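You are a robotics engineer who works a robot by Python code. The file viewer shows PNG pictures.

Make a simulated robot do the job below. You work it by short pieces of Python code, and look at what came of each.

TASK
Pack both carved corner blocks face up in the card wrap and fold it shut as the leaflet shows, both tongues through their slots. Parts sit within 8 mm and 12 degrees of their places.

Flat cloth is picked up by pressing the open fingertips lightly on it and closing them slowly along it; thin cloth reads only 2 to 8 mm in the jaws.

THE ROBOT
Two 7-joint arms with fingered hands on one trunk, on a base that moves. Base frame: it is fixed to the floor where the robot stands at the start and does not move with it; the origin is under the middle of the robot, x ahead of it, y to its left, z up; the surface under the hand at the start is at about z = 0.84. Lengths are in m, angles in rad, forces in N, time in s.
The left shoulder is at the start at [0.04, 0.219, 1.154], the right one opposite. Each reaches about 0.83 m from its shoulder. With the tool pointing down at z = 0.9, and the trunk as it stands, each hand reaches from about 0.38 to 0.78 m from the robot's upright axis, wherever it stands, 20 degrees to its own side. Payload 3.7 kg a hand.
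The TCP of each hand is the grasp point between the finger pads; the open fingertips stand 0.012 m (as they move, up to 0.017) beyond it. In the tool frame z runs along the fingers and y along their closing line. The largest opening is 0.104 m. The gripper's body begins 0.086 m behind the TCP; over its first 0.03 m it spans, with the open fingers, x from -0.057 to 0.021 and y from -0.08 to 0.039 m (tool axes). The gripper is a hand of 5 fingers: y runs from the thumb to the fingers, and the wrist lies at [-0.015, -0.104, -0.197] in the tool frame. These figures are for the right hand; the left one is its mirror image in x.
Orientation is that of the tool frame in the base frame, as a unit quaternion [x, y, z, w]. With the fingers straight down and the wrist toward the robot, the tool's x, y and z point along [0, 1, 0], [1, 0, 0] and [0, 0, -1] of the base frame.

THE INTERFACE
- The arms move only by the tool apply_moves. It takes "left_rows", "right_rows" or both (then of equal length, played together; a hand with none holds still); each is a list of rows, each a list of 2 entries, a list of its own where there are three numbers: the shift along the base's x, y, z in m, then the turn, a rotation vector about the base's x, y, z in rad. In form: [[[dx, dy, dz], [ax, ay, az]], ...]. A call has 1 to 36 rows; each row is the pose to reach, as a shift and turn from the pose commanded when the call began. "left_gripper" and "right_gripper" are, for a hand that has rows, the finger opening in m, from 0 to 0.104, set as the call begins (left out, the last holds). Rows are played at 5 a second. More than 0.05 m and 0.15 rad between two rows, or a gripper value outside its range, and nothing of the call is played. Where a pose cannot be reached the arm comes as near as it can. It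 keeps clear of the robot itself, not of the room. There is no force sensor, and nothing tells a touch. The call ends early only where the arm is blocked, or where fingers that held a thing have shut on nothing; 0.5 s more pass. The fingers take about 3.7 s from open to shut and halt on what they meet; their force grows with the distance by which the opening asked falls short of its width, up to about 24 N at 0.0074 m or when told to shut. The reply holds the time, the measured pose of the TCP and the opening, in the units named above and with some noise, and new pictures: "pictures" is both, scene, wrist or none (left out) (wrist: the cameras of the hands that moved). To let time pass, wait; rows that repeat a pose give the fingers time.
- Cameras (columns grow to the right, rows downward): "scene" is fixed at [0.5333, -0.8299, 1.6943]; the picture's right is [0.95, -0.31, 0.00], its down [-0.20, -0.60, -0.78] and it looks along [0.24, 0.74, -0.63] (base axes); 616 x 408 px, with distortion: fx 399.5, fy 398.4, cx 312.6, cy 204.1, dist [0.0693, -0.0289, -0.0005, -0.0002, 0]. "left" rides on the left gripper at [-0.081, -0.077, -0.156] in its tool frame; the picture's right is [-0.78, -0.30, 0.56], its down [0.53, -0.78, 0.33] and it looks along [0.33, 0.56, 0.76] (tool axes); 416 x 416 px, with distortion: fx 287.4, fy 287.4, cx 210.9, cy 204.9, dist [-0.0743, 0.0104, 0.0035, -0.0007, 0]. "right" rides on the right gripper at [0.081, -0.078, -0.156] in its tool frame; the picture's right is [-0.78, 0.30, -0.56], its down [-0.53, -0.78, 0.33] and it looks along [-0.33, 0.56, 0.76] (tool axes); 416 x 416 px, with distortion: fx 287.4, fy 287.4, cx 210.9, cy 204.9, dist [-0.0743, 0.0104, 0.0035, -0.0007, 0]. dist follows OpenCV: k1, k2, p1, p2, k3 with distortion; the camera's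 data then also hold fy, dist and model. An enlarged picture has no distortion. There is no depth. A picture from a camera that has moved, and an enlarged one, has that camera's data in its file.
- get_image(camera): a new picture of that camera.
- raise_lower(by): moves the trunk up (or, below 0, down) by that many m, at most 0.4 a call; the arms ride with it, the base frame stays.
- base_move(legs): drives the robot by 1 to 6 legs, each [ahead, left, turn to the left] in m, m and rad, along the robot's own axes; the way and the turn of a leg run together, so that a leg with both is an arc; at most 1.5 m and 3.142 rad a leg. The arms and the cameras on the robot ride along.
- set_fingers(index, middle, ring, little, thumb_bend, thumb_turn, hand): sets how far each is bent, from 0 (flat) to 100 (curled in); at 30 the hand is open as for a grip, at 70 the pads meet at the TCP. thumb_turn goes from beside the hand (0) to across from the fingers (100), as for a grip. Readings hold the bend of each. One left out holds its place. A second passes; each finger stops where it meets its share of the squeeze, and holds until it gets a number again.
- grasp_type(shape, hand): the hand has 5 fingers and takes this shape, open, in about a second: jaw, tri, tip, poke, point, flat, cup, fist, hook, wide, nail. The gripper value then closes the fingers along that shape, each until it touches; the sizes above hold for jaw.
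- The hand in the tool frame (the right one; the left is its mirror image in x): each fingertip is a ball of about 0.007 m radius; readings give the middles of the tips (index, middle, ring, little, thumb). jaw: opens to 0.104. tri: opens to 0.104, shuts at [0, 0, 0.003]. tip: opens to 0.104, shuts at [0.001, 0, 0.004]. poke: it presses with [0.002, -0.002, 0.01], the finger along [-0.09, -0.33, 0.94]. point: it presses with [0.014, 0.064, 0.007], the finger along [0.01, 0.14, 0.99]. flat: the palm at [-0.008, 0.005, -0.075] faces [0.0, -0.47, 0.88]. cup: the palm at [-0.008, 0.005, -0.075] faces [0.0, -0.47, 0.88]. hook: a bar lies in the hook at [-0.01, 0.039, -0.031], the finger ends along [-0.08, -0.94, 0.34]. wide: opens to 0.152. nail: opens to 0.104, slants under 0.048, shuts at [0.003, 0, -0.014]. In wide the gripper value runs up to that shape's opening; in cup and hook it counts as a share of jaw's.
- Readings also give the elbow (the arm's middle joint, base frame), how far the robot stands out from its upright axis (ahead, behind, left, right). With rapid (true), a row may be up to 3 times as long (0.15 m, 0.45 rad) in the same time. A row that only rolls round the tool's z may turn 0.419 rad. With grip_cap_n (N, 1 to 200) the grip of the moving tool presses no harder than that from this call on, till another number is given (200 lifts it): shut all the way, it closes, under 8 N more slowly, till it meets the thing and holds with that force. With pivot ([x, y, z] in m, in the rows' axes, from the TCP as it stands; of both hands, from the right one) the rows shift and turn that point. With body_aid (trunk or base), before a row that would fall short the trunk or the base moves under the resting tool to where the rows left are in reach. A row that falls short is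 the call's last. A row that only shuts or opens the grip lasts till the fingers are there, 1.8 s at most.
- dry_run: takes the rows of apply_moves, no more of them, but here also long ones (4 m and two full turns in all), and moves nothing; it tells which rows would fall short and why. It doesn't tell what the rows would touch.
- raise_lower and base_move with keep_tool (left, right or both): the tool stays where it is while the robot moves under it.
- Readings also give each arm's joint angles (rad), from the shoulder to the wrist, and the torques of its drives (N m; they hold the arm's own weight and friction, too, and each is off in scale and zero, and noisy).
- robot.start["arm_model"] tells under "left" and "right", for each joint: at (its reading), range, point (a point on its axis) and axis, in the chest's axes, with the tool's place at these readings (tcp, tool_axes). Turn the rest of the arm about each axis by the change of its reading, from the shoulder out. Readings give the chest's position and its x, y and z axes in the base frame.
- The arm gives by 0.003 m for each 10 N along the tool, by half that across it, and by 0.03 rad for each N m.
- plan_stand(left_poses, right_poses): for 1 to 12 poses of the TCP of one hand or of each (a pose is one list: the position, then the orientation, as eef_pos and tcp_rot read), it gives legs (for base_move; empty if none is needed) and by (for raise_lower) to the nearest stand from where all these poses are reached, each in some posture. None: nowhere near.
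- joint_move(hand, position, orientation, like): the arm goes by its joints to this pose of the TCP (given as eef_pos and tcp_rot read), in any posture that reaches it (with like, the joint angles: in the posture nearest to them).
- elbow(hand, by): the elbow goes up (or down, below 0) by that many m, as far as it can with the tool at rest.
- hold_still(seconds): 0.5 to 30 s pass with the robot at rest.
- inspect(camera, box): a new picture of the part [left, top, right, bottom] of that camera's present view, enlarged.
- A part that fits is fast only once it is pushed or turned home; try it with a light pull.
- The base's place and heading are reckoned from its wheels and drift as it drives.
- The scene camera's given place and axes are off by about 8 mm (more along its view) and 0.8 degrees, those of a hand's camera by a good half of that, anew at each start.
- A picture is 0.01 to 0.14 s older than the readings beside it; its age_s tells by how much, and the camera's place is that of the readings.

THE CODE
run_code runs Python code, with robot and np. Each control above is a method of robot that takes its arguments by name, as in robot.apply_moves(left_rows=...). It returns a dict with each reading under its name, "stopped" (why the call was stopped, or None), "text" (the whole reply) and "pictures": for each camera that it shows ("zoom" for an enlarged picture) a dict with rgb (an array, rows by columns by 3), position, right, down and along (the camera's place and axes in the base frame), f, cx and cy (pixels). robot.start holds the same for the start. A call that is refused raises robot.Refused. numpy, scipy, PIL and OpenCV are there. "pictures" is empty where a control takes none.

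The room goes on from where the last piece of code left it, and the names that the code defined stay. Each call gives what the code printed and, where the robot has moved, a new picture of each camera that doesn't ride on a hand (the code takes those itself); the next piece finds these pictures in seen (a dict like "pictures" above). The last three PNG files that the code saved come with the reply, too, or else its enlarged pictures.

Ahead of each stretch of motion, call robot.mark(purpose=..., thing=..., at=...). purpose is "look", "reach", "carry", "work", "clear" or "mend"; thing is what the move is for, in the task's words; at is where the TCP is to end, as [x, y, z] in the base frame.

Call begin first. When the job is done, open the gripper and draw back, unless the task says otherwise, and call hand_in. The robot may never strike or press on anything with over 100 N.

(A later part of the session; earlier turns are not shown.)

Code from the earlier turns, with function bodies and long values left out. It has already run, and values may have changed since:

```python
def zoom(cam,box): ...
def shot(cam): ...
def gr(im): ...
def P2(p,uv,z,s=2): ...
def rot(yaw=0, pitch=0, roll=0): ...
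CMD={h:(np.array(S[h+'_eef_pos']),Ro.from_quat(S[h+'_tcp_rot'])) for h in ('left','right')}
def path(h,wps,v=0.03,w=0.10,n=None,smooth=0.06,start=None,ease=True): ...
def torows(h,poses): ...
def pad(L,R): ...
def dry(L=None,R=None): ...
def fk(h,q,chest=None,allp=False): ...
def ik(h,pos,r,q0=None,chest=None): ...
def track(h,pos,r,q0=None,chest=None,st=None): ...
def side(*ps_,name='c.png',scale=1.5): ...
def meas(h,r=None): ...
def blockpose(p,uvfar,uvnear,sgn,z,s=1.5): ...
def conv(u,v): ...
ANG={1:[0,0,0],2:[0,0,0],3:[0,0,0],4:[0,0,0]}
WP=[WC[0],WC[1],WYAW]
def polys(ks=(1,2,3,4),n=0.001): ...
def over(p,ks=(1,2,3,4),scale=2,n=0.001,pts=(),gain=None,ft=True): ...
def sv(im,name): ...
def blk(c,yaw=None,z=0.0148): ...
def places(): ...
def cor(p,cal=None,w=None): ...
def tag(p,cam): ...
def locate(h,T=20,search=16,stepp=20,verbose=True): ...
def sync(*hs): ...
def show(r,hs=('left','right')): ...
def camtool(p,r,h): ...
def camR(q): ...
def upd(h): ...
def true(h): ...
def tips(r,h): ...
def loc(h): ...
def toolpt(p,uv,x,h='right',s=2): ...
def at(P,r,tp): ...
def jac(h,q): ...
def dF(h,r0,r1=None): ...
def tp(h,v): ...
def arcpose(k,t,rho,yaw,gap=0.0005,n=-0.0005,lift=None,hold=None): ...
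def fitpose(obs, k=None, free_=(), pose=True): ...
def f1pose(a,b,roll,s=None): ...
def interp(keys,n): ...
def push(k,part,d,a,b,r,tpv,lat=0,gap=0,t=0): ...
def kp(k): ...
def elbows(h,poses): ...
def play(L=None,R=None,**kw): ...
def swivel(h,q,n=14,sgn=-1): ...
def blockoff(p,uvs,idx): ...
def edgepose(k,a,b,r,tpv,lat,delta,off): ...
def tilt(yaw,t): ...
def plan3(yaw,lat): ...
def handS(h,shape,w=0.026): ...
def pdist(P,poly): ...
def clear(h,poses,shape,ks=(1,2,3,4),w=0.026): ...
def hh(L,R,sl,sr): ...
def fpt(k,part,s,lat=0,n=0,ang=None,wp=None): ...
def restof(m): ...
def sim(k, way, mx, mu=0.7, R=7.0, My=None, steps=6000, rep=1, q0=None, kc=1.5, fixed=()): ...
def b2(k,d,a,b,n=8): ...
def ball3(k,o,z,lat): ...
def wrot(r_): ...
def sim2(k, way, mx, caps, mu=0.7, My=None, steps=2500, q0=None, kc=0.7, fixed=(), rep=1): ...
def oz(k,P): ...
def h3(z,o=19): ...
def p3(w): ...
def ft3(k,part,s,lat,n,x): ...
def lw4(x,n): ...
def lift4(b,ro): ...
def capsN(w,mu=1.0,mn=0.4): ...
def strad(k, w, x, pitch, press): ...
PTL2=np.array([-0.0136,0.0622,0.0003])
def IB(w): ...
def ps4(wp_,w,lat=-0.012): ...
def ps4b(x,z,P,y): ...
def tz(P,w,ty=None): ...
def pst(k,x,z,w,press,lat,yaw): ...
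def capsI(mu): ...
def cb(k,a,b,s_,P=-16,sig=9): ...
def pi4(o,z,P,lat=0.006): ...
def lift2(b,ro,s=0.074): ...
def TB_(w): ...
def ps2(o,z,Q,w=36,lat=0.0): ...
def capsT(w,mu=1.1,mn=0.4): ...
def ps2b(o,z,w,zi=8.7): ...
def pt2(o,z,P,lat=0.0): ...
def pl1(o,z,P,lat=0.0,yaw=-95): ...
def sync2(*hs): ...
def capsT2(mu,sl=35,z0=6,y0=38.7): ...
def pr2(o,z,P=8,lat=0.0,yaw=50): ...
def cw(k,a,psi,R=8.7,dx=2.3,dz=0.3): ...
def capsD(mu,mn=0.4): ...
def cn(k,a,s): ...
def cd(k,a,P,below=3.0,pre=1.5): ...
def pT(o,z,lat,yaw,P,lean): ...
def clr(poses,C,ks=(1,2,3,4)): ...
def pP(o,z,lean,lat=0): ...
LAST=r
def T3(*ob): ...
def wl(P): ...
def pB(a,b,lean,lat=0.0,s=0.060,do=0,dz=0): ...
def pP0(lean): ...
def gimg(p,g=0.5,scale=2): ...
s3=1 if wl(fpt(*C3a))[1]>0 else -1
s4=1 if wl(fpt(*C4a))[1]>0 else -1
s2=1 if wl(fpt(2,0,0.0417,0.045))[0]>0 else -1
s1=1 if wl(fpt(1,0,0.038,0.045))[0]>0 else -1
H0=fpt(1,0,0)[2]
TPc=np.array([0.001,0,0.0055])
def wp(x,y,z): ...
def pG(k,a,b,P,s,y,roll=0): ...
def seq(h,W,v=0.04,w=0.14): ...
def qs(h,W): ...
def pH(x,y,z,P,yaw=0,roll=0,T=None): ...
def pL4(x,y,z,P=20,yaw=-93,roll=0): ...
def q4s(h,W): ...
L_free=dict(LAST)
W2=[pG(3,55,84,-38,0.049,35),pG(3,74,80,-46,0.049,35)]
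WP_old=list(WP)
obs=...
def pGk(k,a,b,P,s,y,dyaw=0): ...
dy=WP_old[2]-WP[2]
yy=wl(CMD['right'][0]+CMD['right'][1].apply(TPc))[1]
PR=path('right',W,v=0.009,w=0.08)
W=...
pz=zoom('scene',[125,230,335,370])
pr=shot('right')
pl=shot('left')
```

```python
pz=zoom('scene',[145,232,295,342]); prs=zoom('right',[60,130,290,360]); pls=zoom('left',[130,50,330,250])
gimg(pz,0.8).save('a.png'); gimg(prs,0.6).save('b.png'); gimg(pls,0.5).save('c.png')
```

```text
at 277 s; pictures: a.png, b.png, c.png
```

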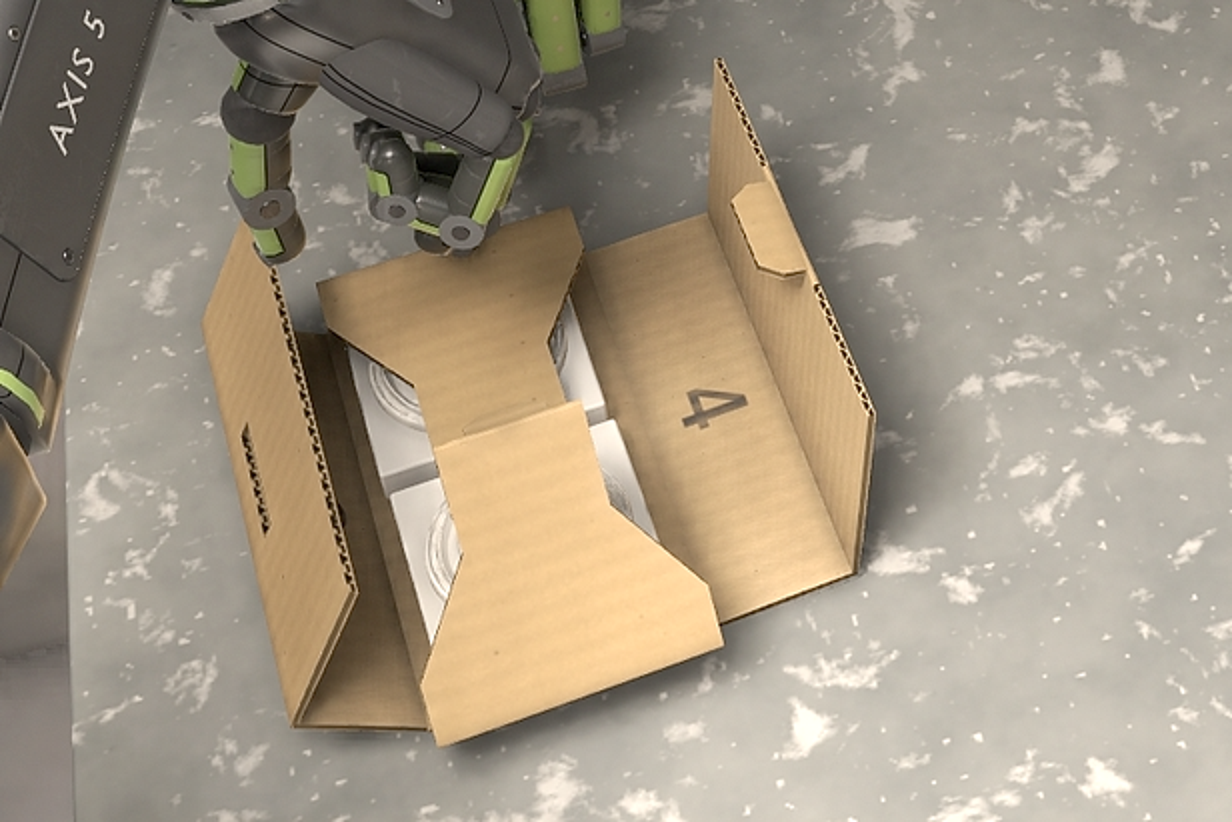

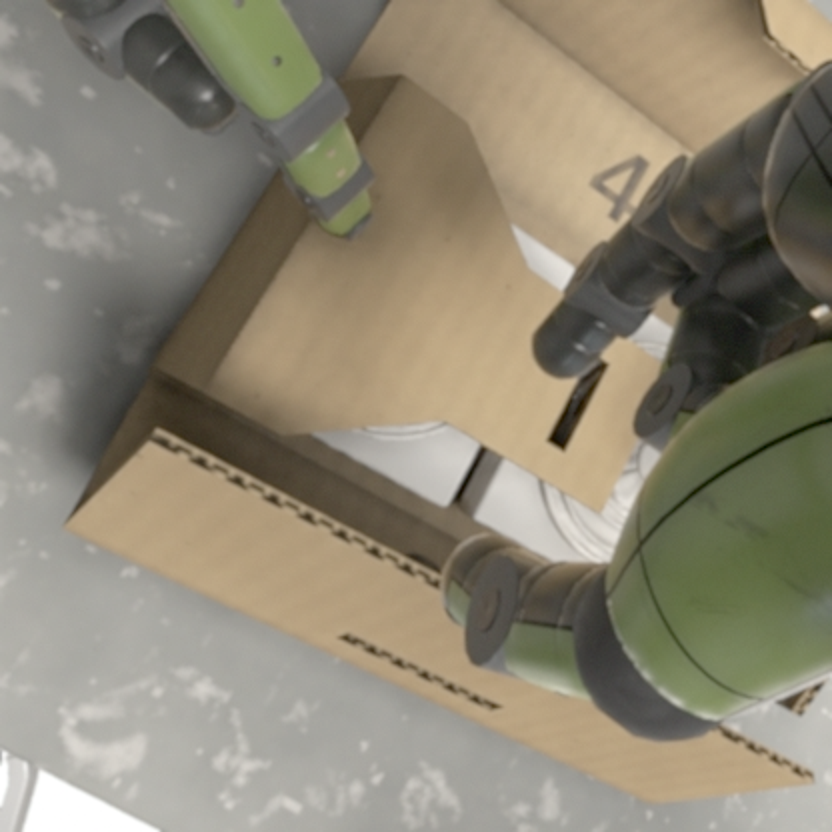

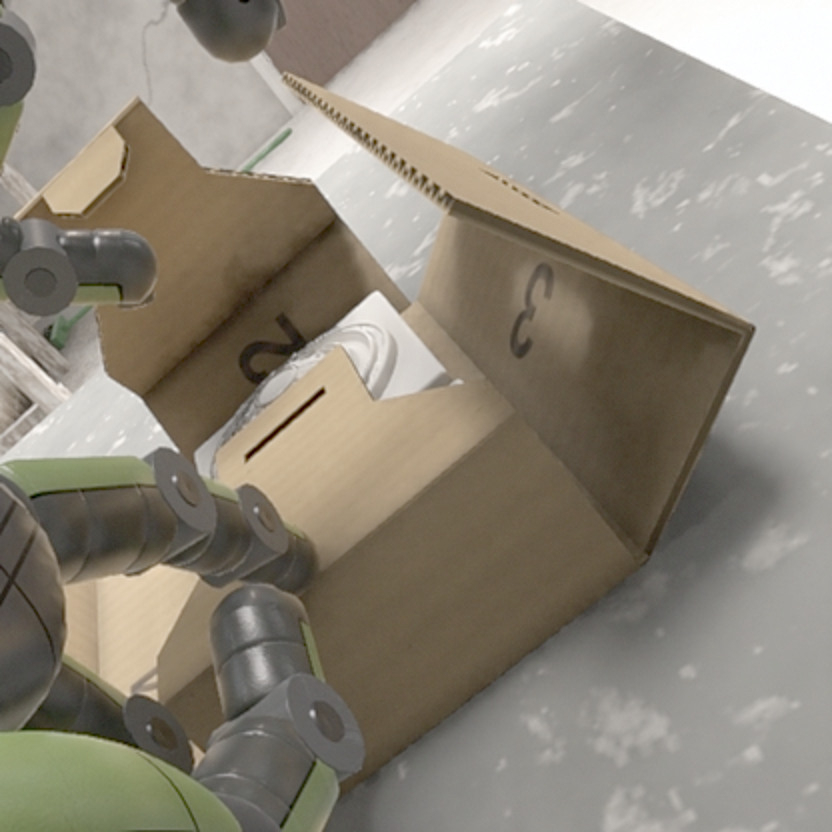

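```python
obs=[(pz,(352,591),(3,1,0.06,-s3*0.0885,0)),(pz,(294,725),(3,0,0.045,-s3*0.0885,0)),(pz,(718,58),(4,1,0.0785,s4*0.0885,0)),(pz,(872,413),(4,1,0.0785,-s4*0.0885,0)),(pz,(856,573),(4,0,0.048,-s4*0.0885,0)),
(prs,(153,434),(3,1,0.06,s3*0.0885,0)),(prs,(65,524),(3,0,0.0455,s3*0.0885,-0.0005)),(prs,(816,778),(3,1,0.06,-s3*0.0885,0)),(pls,(284,75),(3,1,0.06,-s3*0.0885,0)),(pls,(750,328),(3,0,0.045,s3*0.0885,0)),(pls,(452,206),(3,1,0.06,s3*0.0885,0)),(pls,(648,560),(3,0,0,s3*0.0885,0))]
fitpose(obs,3,(0,1))
fitpose([(pz,(724,645),(2,0,0.0424,s2*0.045,-0.0007)),(pz,(438,747),(2,0,0.0424,-s2*0.045,-0.0007)),(pz,(581,401),(2,1,0.0892,s2*0.023,-0.0005)),(pz,(434,447),(2,1,0.0892,-s2*0.023,-0.0005)),(pls,(137,98),(2,1,0.0892,-s2*0.023,-0.0005)),(pls,(203,169),(2,1,0.0547,-s2*0.023,0))],2,(0,1),pose=False)
fitpose([(pz,(570,207),(1,0,0.0387,s1*0.045,-0.0007)),(pz,(317,283),(1,0,0.0387,-s1*0.045,-0.0007)),(prs,(400,76),(1,0,0.0387,s1*0.045,-0.0007)),(prs,(548,438),(1,1,0.0842,-s1*0.0139,-0.001)),(prs,(602,512),(1,1,0.1105,-s1*0.023,-0.001)),(pls,(341,345),(1,1,0.1105,-s1*0.023,-0.001)),(pls,(246,463),(1,1,0.0842,s1*0.0139,-0.001)),(pls,(513,409),(1,0,0.0387,-s1*0.045,-0.0007))],1,(0,1),pose=False)
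print('slot',wl(fpt(1,1,0.0842)),wl(fpt(1,1,0.091)),'tip1',wl(fpt(1,1,0.1105)), wl(T3((prs,602,512),(pls,341,345))))
print('left tip',wl(np.array(tips(LAST,'left'))[0]), wl(T3((prs,345,218),(pls,290,562))))
for nm,uv in [('L -x',(381,476)),('L +x',(605,404)),('R -x',(390,494)),('R +x',(614,420))]:
    print(nm,wl(P2(pz,uv,H0+0.016)))
print(wl(P2(pls,(378,291),H0+0.016)),wl(P2(prs,(452,506),H0+0.016)),wl(P2(prs,(474,517),H0+0.016)))
```

```text
WP [ 0.486  -0.1266  6.2965] ang [34.5 82.9  0. ] res [-0.6  0.2 -0.3 -0.1  1.  -0.3  1.1 -0.1 -1.1 -0.1  0.9 -1.5  0.8 -1.7  1.9 -1.8  1.5 -0.5  1.3 -0.1  1.3 -1.4  1.3 -1.3]
WP [ 0.486  -0.1266  6.2965] ang [47.  77.2 88. ] res [-0.7 -0.6 -0.  -0.4 -0.  -0.  -0.4  0.8  1.2 -1.3  1.9 -0.4]
WP [ 0.486  -0.1266  6.2965] ang [105.2  79.4   0. ] res [-1.1 -0.1 -0.9  0.4  2.3 -3.   1.5 -1.6  1.9 -1.9  1.3 -0.9  1.6 -0.1  1.9  0.1]
slot [-0.  -5.4 30. ] [  0.  -12.2  29.4] tip1 [  0.  -31.6  27.9] [-23.6 -30.4  29.5]
left tip [ 6.4 78.4 43.2] [ 5.  73.6 41.4]
L -x [-40.7   4.1  16. ]
L +x [36.5  3.4 16. ]
R -x [-39.4  -4.6  16. ]
R +x [37.6 -4.7 16. ]
[-38.1 -81.   16. ] [-43.2   4.4  16. ] [-43.   -2.9  16. ]
at 277 s; pictures: none, as the robot has not moved
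```

```python
sync2('right')
W=[at(wp(40,36,112),wrot(rot(0,-12,0)),TPc),pG(4,2,77.5,-7,0.104,38),pG(4,2,77.5,-7,0.085,38)]
PR=path('right',W,v=0.025)
pg=pG(4,2,77.5,-6,0.067,38)
hh([CMD['left']]*len(PR),PR,'point','tip'); clear('right',PR,'tip',ks=(2,3,4),w=0.035)
robot.mark(purpose='reach',thing='flap 4 of the card wrap',at=[float(v) for v in pg[0]])
r=play(None,PR)
pz=zoom('scene',[145,212,315,342]); pr=shot('right')
sv(over(pz,(1,2,3,4)),'a.png'); sv(over(pr,(1,4)),'b.png')
tt=np.array(tips(LAST,'right')); print(wl(tt[0]),wl(tt[4]))
```

```text
hands [64, 67, 74, 76, 77, 77, 77, 74, 72]
 clear 2 [55, 62, 70, 77, 86, 98, 107, 105, 104]
 clear 3 [48, 57, 72, 84, 96, 111, 125, 124, 122]
 clear 4 [69, 58, 46, 41, 38, 36, 39, 31, 26]
 clear tab [106, 110, 114, 118, 117, 115, 112, 100, 95]
right t 279.6 [ 0.5918 -0.0772  0.9284] err mm [-1.1  0.4 -1.9] deg [0.2 0.2 0.2] w 0.0354 q [1.353, 0.407, -1.281, 1.408, 0.953, -1.382, 0.845] tq [11.98, -0.63, 4.14, 2.34, -0.59, 0.71, -0.03]
 elbows [0.2909, 0.3569, 1.0213] [0.3326, -0.3272, 1.0982]
[134.6  37.4  82.4] [84.8 37.5 88.9]
at 280 s; pictures: scene, a.png, b.png
```

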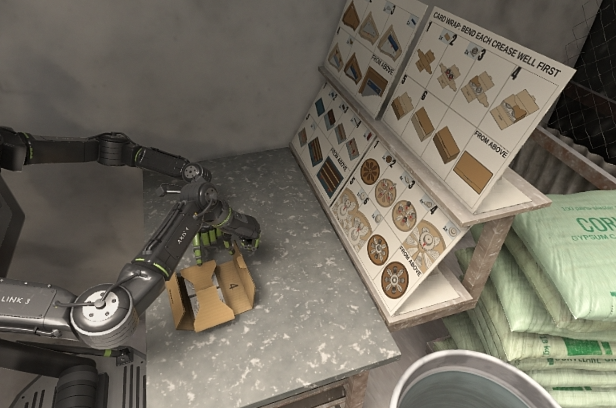

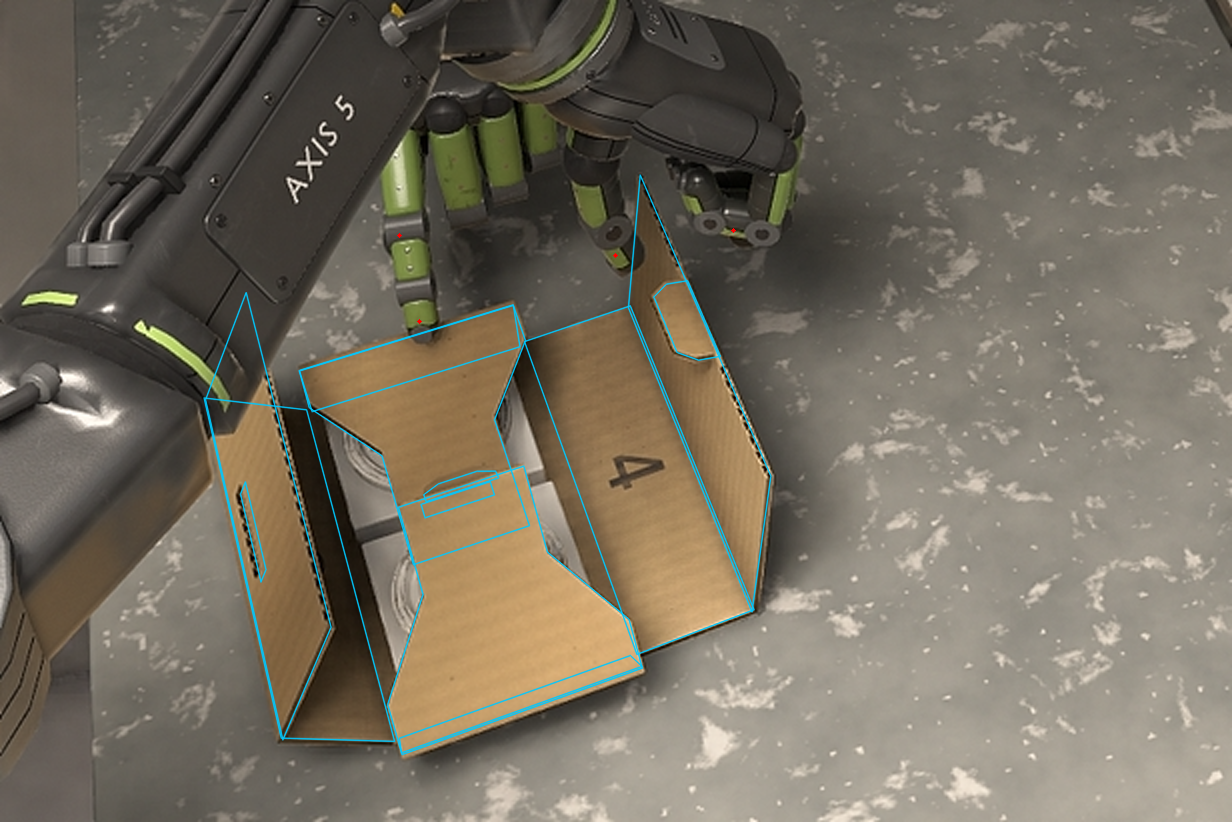

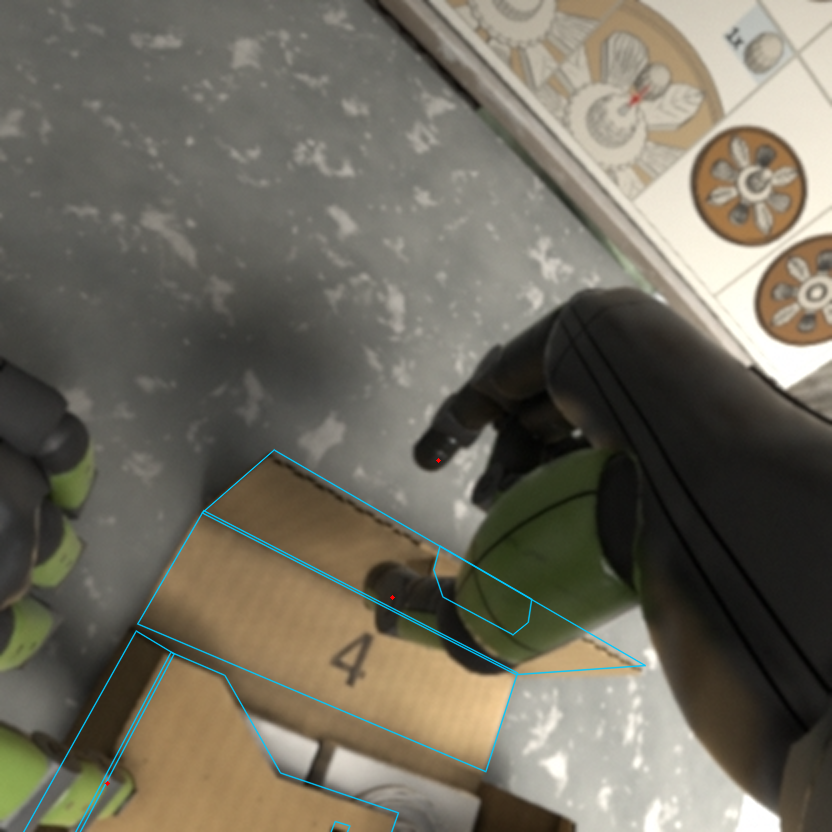

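```python
W=[pG(4,8,85,3,0.067,38),pG(4,20,89,14,0.067,38),pG(4,36,85,24,0.067,38),pG(4,53,78,32,0.067,38)]
PR=path('right',W,v=0.009,w=0.08,start=pg)
hh([CMD['left']]*len(PR),PR,'point','tip'); clear('right',PR,'tip',ks=(2,3),w=0.0); dry(None,[pg]+PR)
r=play(None,path('right',[pg],n=3)+[pg]*4,rg=0.0,grip_cap_n=14)
pr0=zoom('right',[150,200,270,320]); gimg(pr0,0.5).save('b.png')
```

```text
hands [64, 65, 62, 57, 53, 50, 48, 47, 48, 48, 48, 48]
 clear 2 [98, 93, 85, 77, 70, 65, 61, 56, 53, 51, 50, 50]
 clear 3 [127, 121, 112, 101, 90, 79, 69, 60, 51, 43, 38, 37]
 clear tab [80, 82, 85, 88, 89, 91, 92, 94, 93, 92, 91, 91]
every row is in reach
right fingertips at the last pose, as now bent (base frame): [[0.537, -0.085, 0.941], [0.487, -0.099, 0.969], [0.481, -0.117, 0.975], [0.479, -0.128, 0.98], [0.493, -0.09, 0.915]]
right t 281.5 [ 0.5879 -0.0761  0.9109] err mm [-1.6  1.8 -1.7] deg [-0.3  0.3  0. ] w 0.0 q [1.319, 0.419, -1.295, 1.44, 0.909, -1.36, 0.873] tq [11.81, -0.84, 4.26, 2.58, -0.6, 0.74, -0.01]
 elbows [0.2909, 0.3569, 1.0213] [0.3293, -0.3306, 1.0867]
at 282 s; pictures: scene, b.png
```

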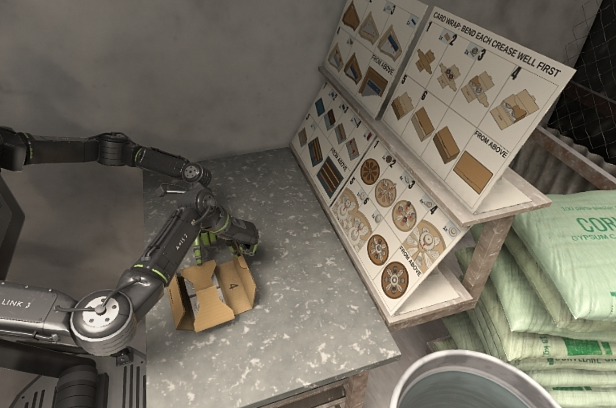

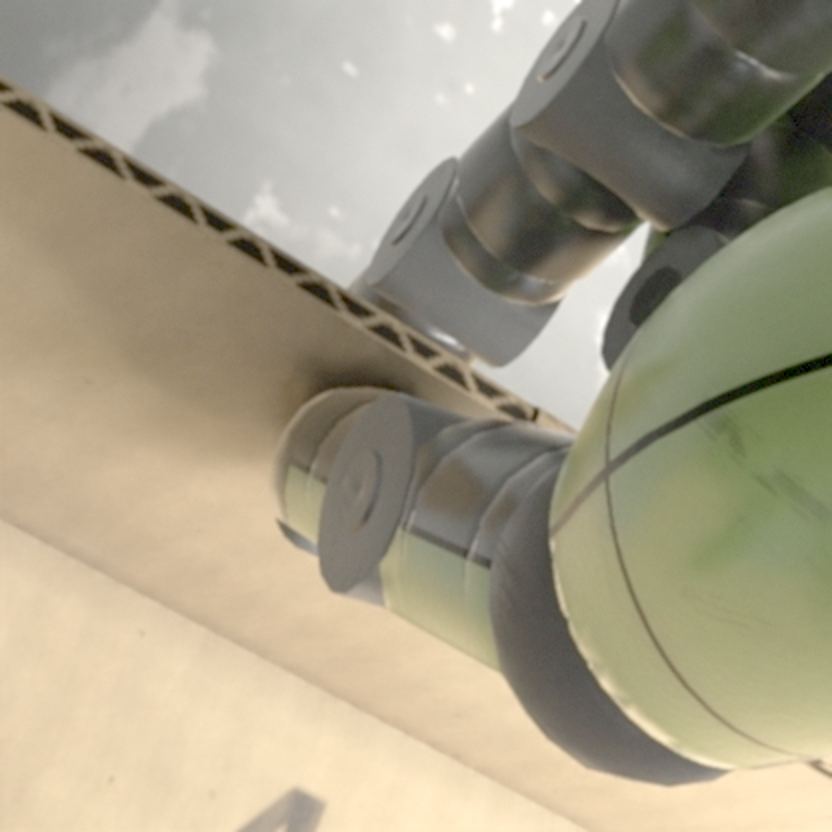

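```python
W=[pG(4,8,85,4,0.067,38),pG(4,20,89,17,0.067,38),pG(4,36,85,28,0.067,38),pG(4,55,78,38,0.067,38)]
PR=path('right',W,v=0.009,w=0.08)
hh([CMD['left']]*3,PR[-3:],'point','tip'); clear('right',PR[-3:],'tip',ks=(2,3),w=0.0)
assert 'every row' in dry(None,PR)['text']
robot.mark(purpose='work',thing="flap 4's wall crease (bend it well)",at=[float(v) for v in W[-1][0]])
r=play(None,PR)
ANG[4]=[55,78,89]
pz=zoom('scene',[135,212,305,342]); pr=shot('right'); pl=shot('left')
print(dF('left',L_free))
sv(over(pz,(1,2,3,4)),'a.png'); sv(over(pr,(1,2,3,4)),'b.png'); sv(over(pl,(1,3,4)),'c.png')
```

```text
hands [45, 46, 46]
 clear 2 [48, 48, 48]
 clear 3 [33, 29, 27]
 clear tab [87, 86, 86]
every row is in reach
right fingertips at the last pose, as now bent (base frame): [[0.515, -0.086, 0.929], [0.475, -0.1, 0.97], [0.47, -0.118, 0.974], [0.468, -0.129, 0.979], [0.505, -0.089, 0.922]]
right t 284.8 [ 0.5067 -0.0875  0.9301] err mm [-1.  -0.5 -2.2] deg [-0.1  0.1 -0.4] w 0.0 q [0.993, 0.719, -1.442, 2.197, -0.22, -1.358, 1.468] tq [8.53, 0.11, 4.15, 5.1, -1.37, 0.57, -0.07]
 elbows [0.2931, 0.3597, 1.0243] [0.2498, -0.4131, 1.0187]
[-2.5 -1.3  9. ]
at 285 s; pictures: scene, a.png, b.png, c.png
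```

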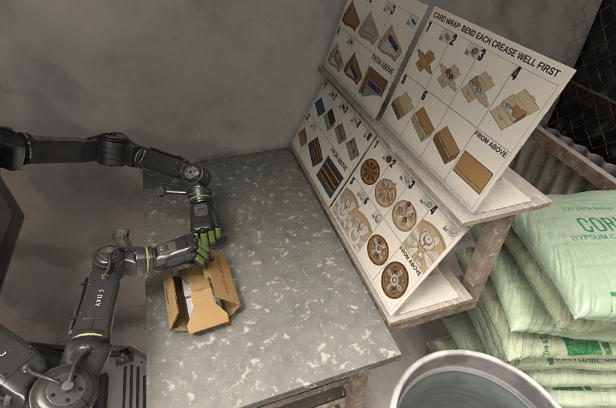

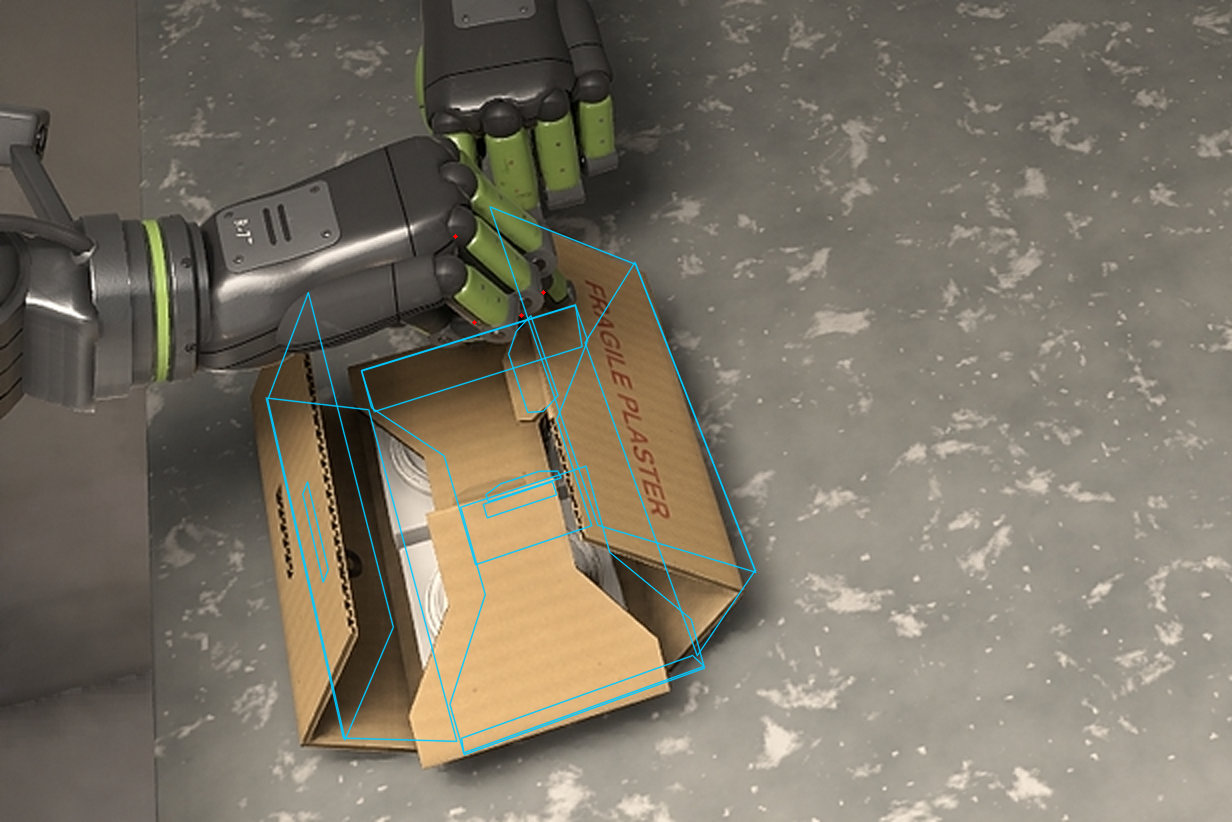

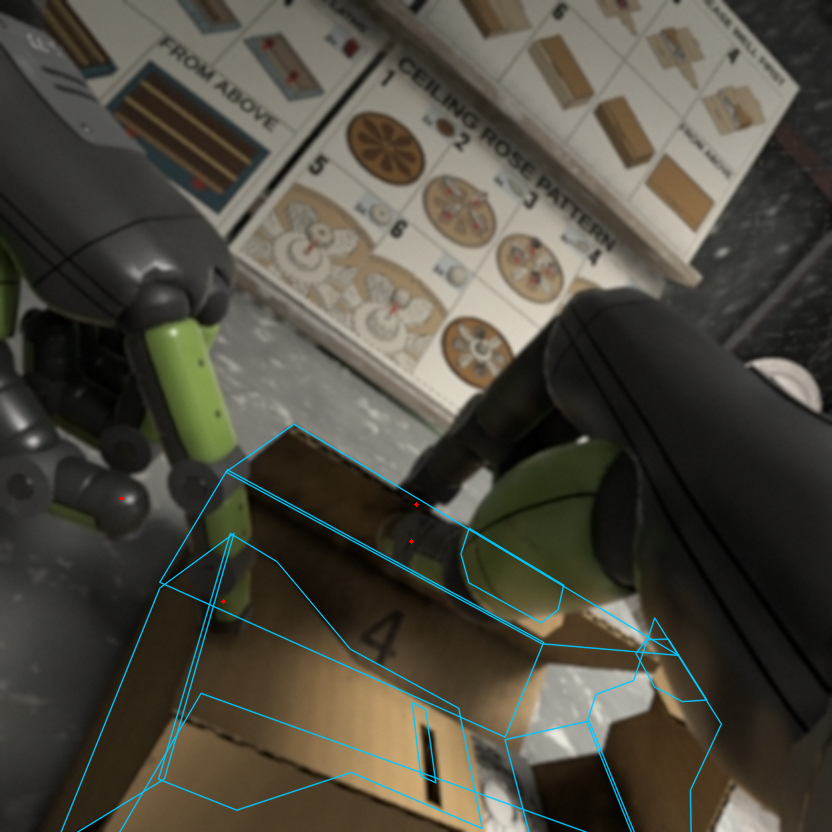

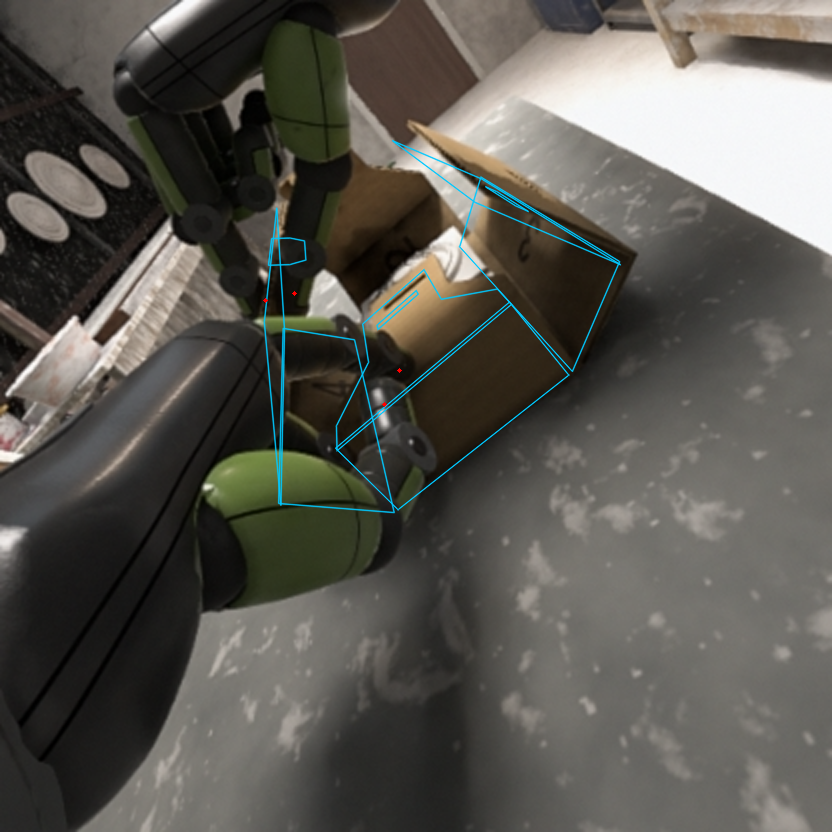

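```python
WP_old=list(WP)
obs=[(pz,(354,632),(3,1,0.06,-s3*0.0885,0)),(pz,(302,744),(3,0,0.045,-s3*0.0885,0)),(pz,(583,537),(4,1,0.0785,-s4*0.0885,0)),(pz,(741,590),(4,0,0.048,-s4*0.0885,0)),(pz,(635,264),(4,0,0.048,s4*0.0885,0)),
(pr,(292,428),(4,1,0.0785,s4*0.0885,0)),(pr,(174,714),(3,1,0.06,s3*0.0885,0)),(pl,(636,255),(3,0,0.045,s3*0.0885,0)),(pl,(409,122),(3,1,0.06,-s3*0.0885,0)),(pz,(669,691),(2,0,0.0424,s2*0.045,-0.0007)),(pz,(421,768),(2,0,0.0424,-s2*0.045,-0.0007))]
fitpose(obs,4,(0,1))
dy=WP_old[2]-WP[2]
print(oz(4,CMD['right'][0]+CMD['right'][1].apply(TPc)),oz(4,fpt(4,1,0.067,s4*0.035)))
yy=wl(CMD['right'][0]+CMD['right'][1].apply(TPc))[1]
W=[pGk(4,40,79,28,0.068,yy,dy),pGk(4,29,79,17,0.068,yy,dy*0.7)]
PR=path('right',W,v=0.010,w=0.09)
robot.mark(purpose='clear',thing='flap 4 of the card wrap',at=[float(v) for v in W[-1][0]])
r=play(None,PR)
W=[pGk(4,29,79,17,0.068,yy,dy*0.7),pGk(4,28,79,16,0.069,yy,dy*0.6),pGk(4,27,79,15,0.074,yy,dy*0.5),pGk(4,27,79,14,0.084,yy,dy*0.4),pGk(4,27,80,13,0.096,yy,dy*0.2),pGk(4,29,82,12,0.106,yy-4,0)]
r=play(None,W,rg=0.058)
ANG[4]=[21,80,89]
pz=zoom('scene',[135,222,305,342]); pr=shot('right'); pl=shot('left')
print(dF('left',L_free))
sv(over(pz,(1,2,3,4)),'a.png'); sv(over(pr,(1,2,3,4)),'b.png'); sv(over(pl,(1,2,3,)),'c.png')
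```

```text
WP [ 0.4769 -0.1271  3.7922] ang [48.4 83.5 89. ] res [-0.7  0.3  0.8 -0.4 -0.9 -0.7 -1.  -0.4  1.   4.   0.3 -0.   0.7  0.3  0.9  0.2  0.6  0.9  0.  -1.6  1.1 -0.8]
[-10.8  88.3  39.2] [-12.8  85.8  35. ]
right t 286.6 [ 0.5405 -0.0848  0.9303] err mm [-0.7 -0.2 -2.5] deg [-0.1  0.3 -0.2] w 0.0 q [1.19, 0.632, -1.337, 1.984, 0.41, -1.354, 1.248] tq [9.52, -1.44, 4.64, 3.24, -0.95, 1.08, 0.03]
 elbows [0.2918, 0.3596, 1.0222] [0.2908, -0.3915, 1.0576]
right t 289.4 [ 0.5238 -0.0913  0.9661] err mm [-1.1 -1.6 -1.1] deg [-0.1  0.4  0.1] w 0.059 q [1.29, 0.632, -1.292, 2.012, 0.609, -1.48, 1.22] tq [9.86, -0.9, 4.15, 1.5, -0.95, 0.37, -0.08]
 elbows [0.2926, 0.3576, 1.0235] [0.298, -0.3922, 1.0831]
[-2.6 -1.3  9.1]
at 289 s; pictures: scene, a.png, b.png, c.png
```

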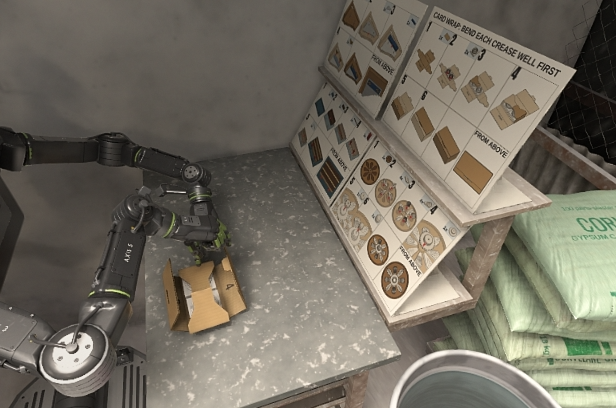

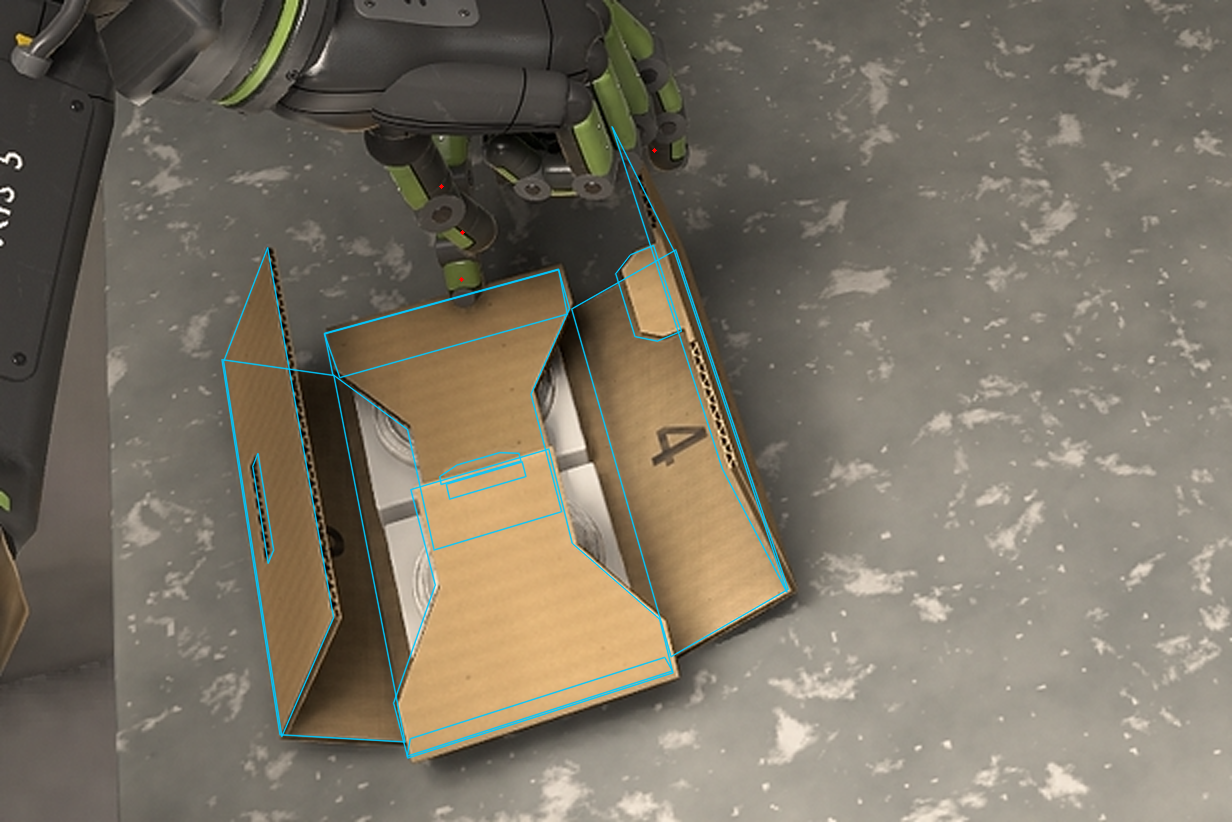

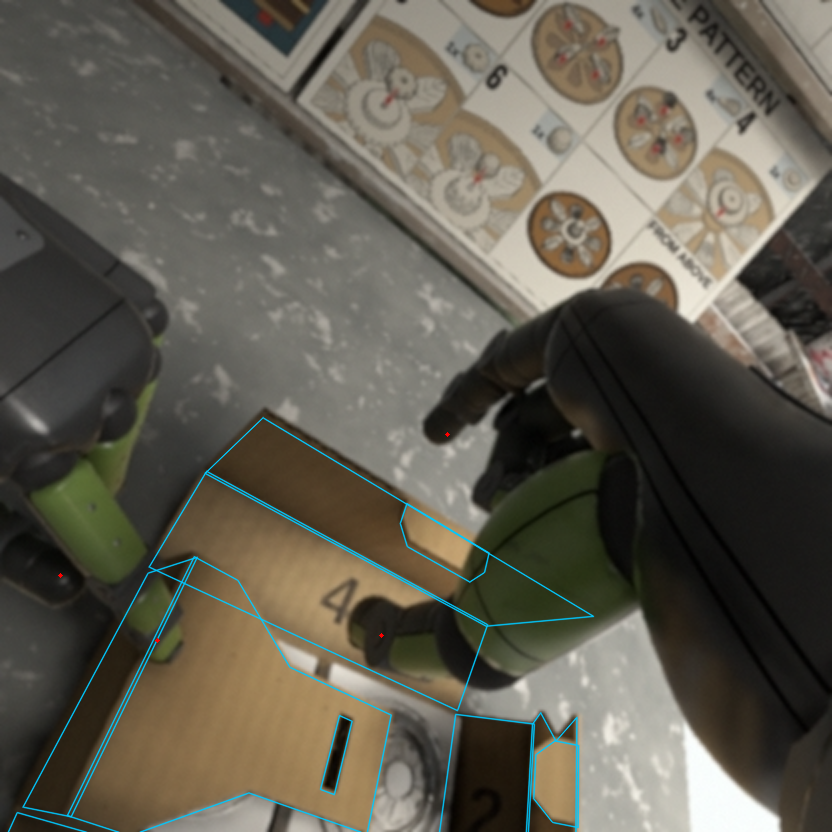

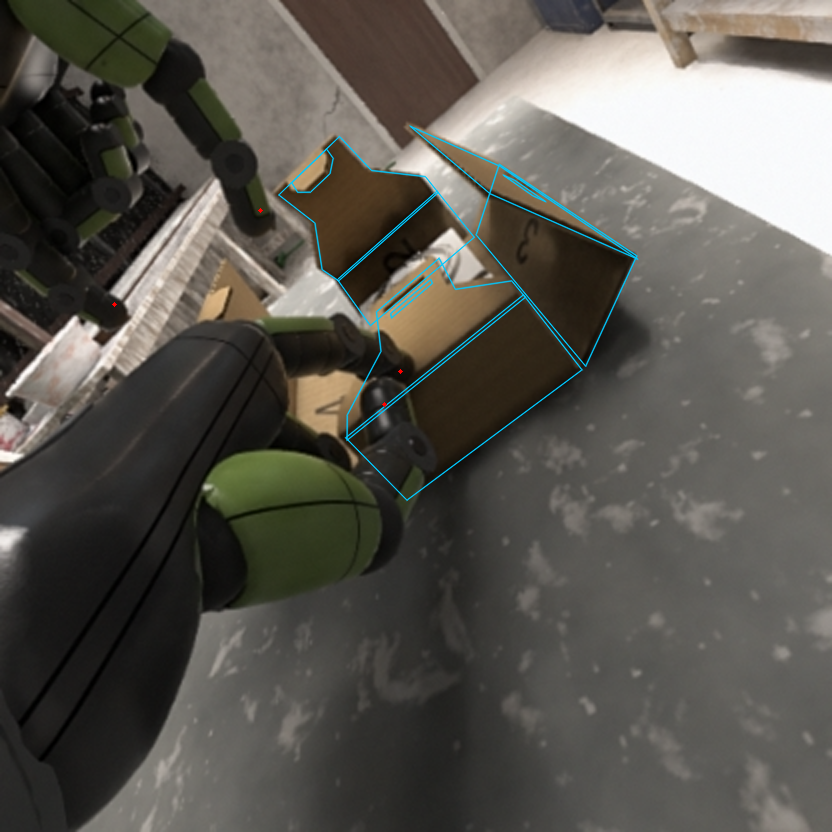

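```python
obs=[(pz,(338,616),(3,1,0.06,-s3*0.0885,0)),(pz,(281,737),(3,0,0.045,-s3*0.0885,0)),(pz,(270,248),(3,1,0.06,s3*0.0885,0)),(pz,(731,467),(4,1,0.0785,-s4*0.0885,0)),(pz,(794,594),(4,0,0.048,-s4*0.0885,0)),
(pr,(266,410),(4,1,0.0785,s4*0.0885,0)),(pl,(636,256),(3,0,0.045,s3*0.0885,0)),(pl,(407,124),(3,1,0.06,-s3*0.0885,0)),(pz,(679,677),(2,0,0.0424,s2*0.045,-0.0007)),(pz,(408,762),(2,0,0.0424,-s2*0.045,-0.0007))]
fitpose(obs,4,(0,1))
sync2('right')
cl=oz(1,CMD['left'][0]+CMD['left'][1].apply(PTL2)); ml=oz(1,np.array(tips(LAST,'left'))[0]); print('left cmd',cl,'meas',ml, wl(CMD['left'][0]+CMD['left'][1].apply(PTL2)), wl(np.array(tips(LAST,'left'))[0]))
pg=pB(47,77.2,5,0)
W=[pB(47,77.2,2,0,do=-40,dz=50),pB(47,77.2,4,0,do=-6,dz=36),pB(47,77.2,5,0,dz=12),pg]
PR=path('right',W,v=0.022)
dL=ball3(1,10.0,4.3,0)-ball3(1,0,0,0)+wp(-2,0,0)-wp(0,0,0)
PL=path('left',[(CMD['left'][0]+dL,CMD['left'][1])],n=len(PR))
clear('right',PR,'tip',ks=(2,3,4),w=0.058)
assert 'every row' in dry(PL,PR)['text']
robot.mark(purpose='mend',thing='flap 2 of the card wrap (shut it again)',at=[float(v) for v in pg[0]])
r=play(PL,PR)
ANG[1]=[90,90,0]
pz=zoom('scene',[135,222,305,342]); pr=shot('right'); pls=zoom('left',[110,30,310,230])
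print(dF('left',L_free))
tt=np.array(tips(LAST,'right')); print(oz(2,tt[0]),oz(2,tt[4]),oz(2,fpt(2,1,0.06)))
sv(over(pz,(1,2,3,4)),'a.png'); sv(over(pr,(1,2,3,4)),'b.png'); sv(over(pls,(1,2,)),'c.png')
```

```text
WP [ 0.4782 -0.1278  3.7388] ang [20.  80.3 89. ] res [-1.3  0.5  0.4 -0.1 -0.6 -0.3  0.5  0.3 -0.1 -0.8  0.6  0.8 -0.4  0.7  0.9  0.7 -0.6 -0.3  1.3 -0.2]
left cmd [-9.4 37.5  9.9] meas [-9.  44.6  7.1] [ 9.9 79.1 37.5] [ 7.1 79.5 44.6]
 clear 2 [77, 71, 63, 55, 47, 37, 27, 17, 11, 9]
 clear 3 [64, 64, 65, 67, 66, 62, 54, 39, 25, 21]
 clear 4 [46, 47, 49, 51, 55, 53, 45, 32, 22, 20]
 clear tab [128, 131, 134, 138, 141, 138, 129, 113, 98, 93]
every row is in reach
left fingertips at the last pose, as now bent (base frame): [[0.48, -0.041, 0.882], [0.506, 0.043, 0.913], [0.523, 0.047, 0.917], [0.535, 0.048, 0.921], [0.479, -0.002, 0.897]]
right fingertips at the last pose, as now bent (base frame): [[0.523, -0.209, 0.92], [0.484, -0.224, 0.971], [0.482, -0.242, 0.977], [0.482, -0.254, 0.983], [0.45, -0.214, 0.921]]
left t 292.7 [0.4963 0.0193 0.863 ] err mm [ 0.8 -0.5  2.6] deg [-0.8 -0.2 -0.5] w 0.0001 q [1.084, 0.55, -1.237, 1.365, 2.039, -0.972, -1.159] tq [11.97, 3.18, 3.2, 4.72, -0.09, -0.11, 0.07]
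right t 292.7 [ 0.4848 -0.2109  0.9245] err mm [ 1.1  0.9 -0.6] deg [ 0.1 -0.1 -0. ] w 0.059 q [1.157, 1.035, -1.19, 2.07, 0.916, -1.237, 1.004] tq [7.98, 1.27, 4.32, 1.54, -0.51, 0.67, -0.09]
 elbows [0.289, 0.3684, 1.0257] [0.2061, -0.4821, 1.0875]
[ 0.9 -0.3  4.9]
[-5.8 81.4 37. ] [ -5.5  81.2 -36.3] [-5.3 80.1  0. ]
at 293 s; pictures: scene, a.png, b.png, c.png
```

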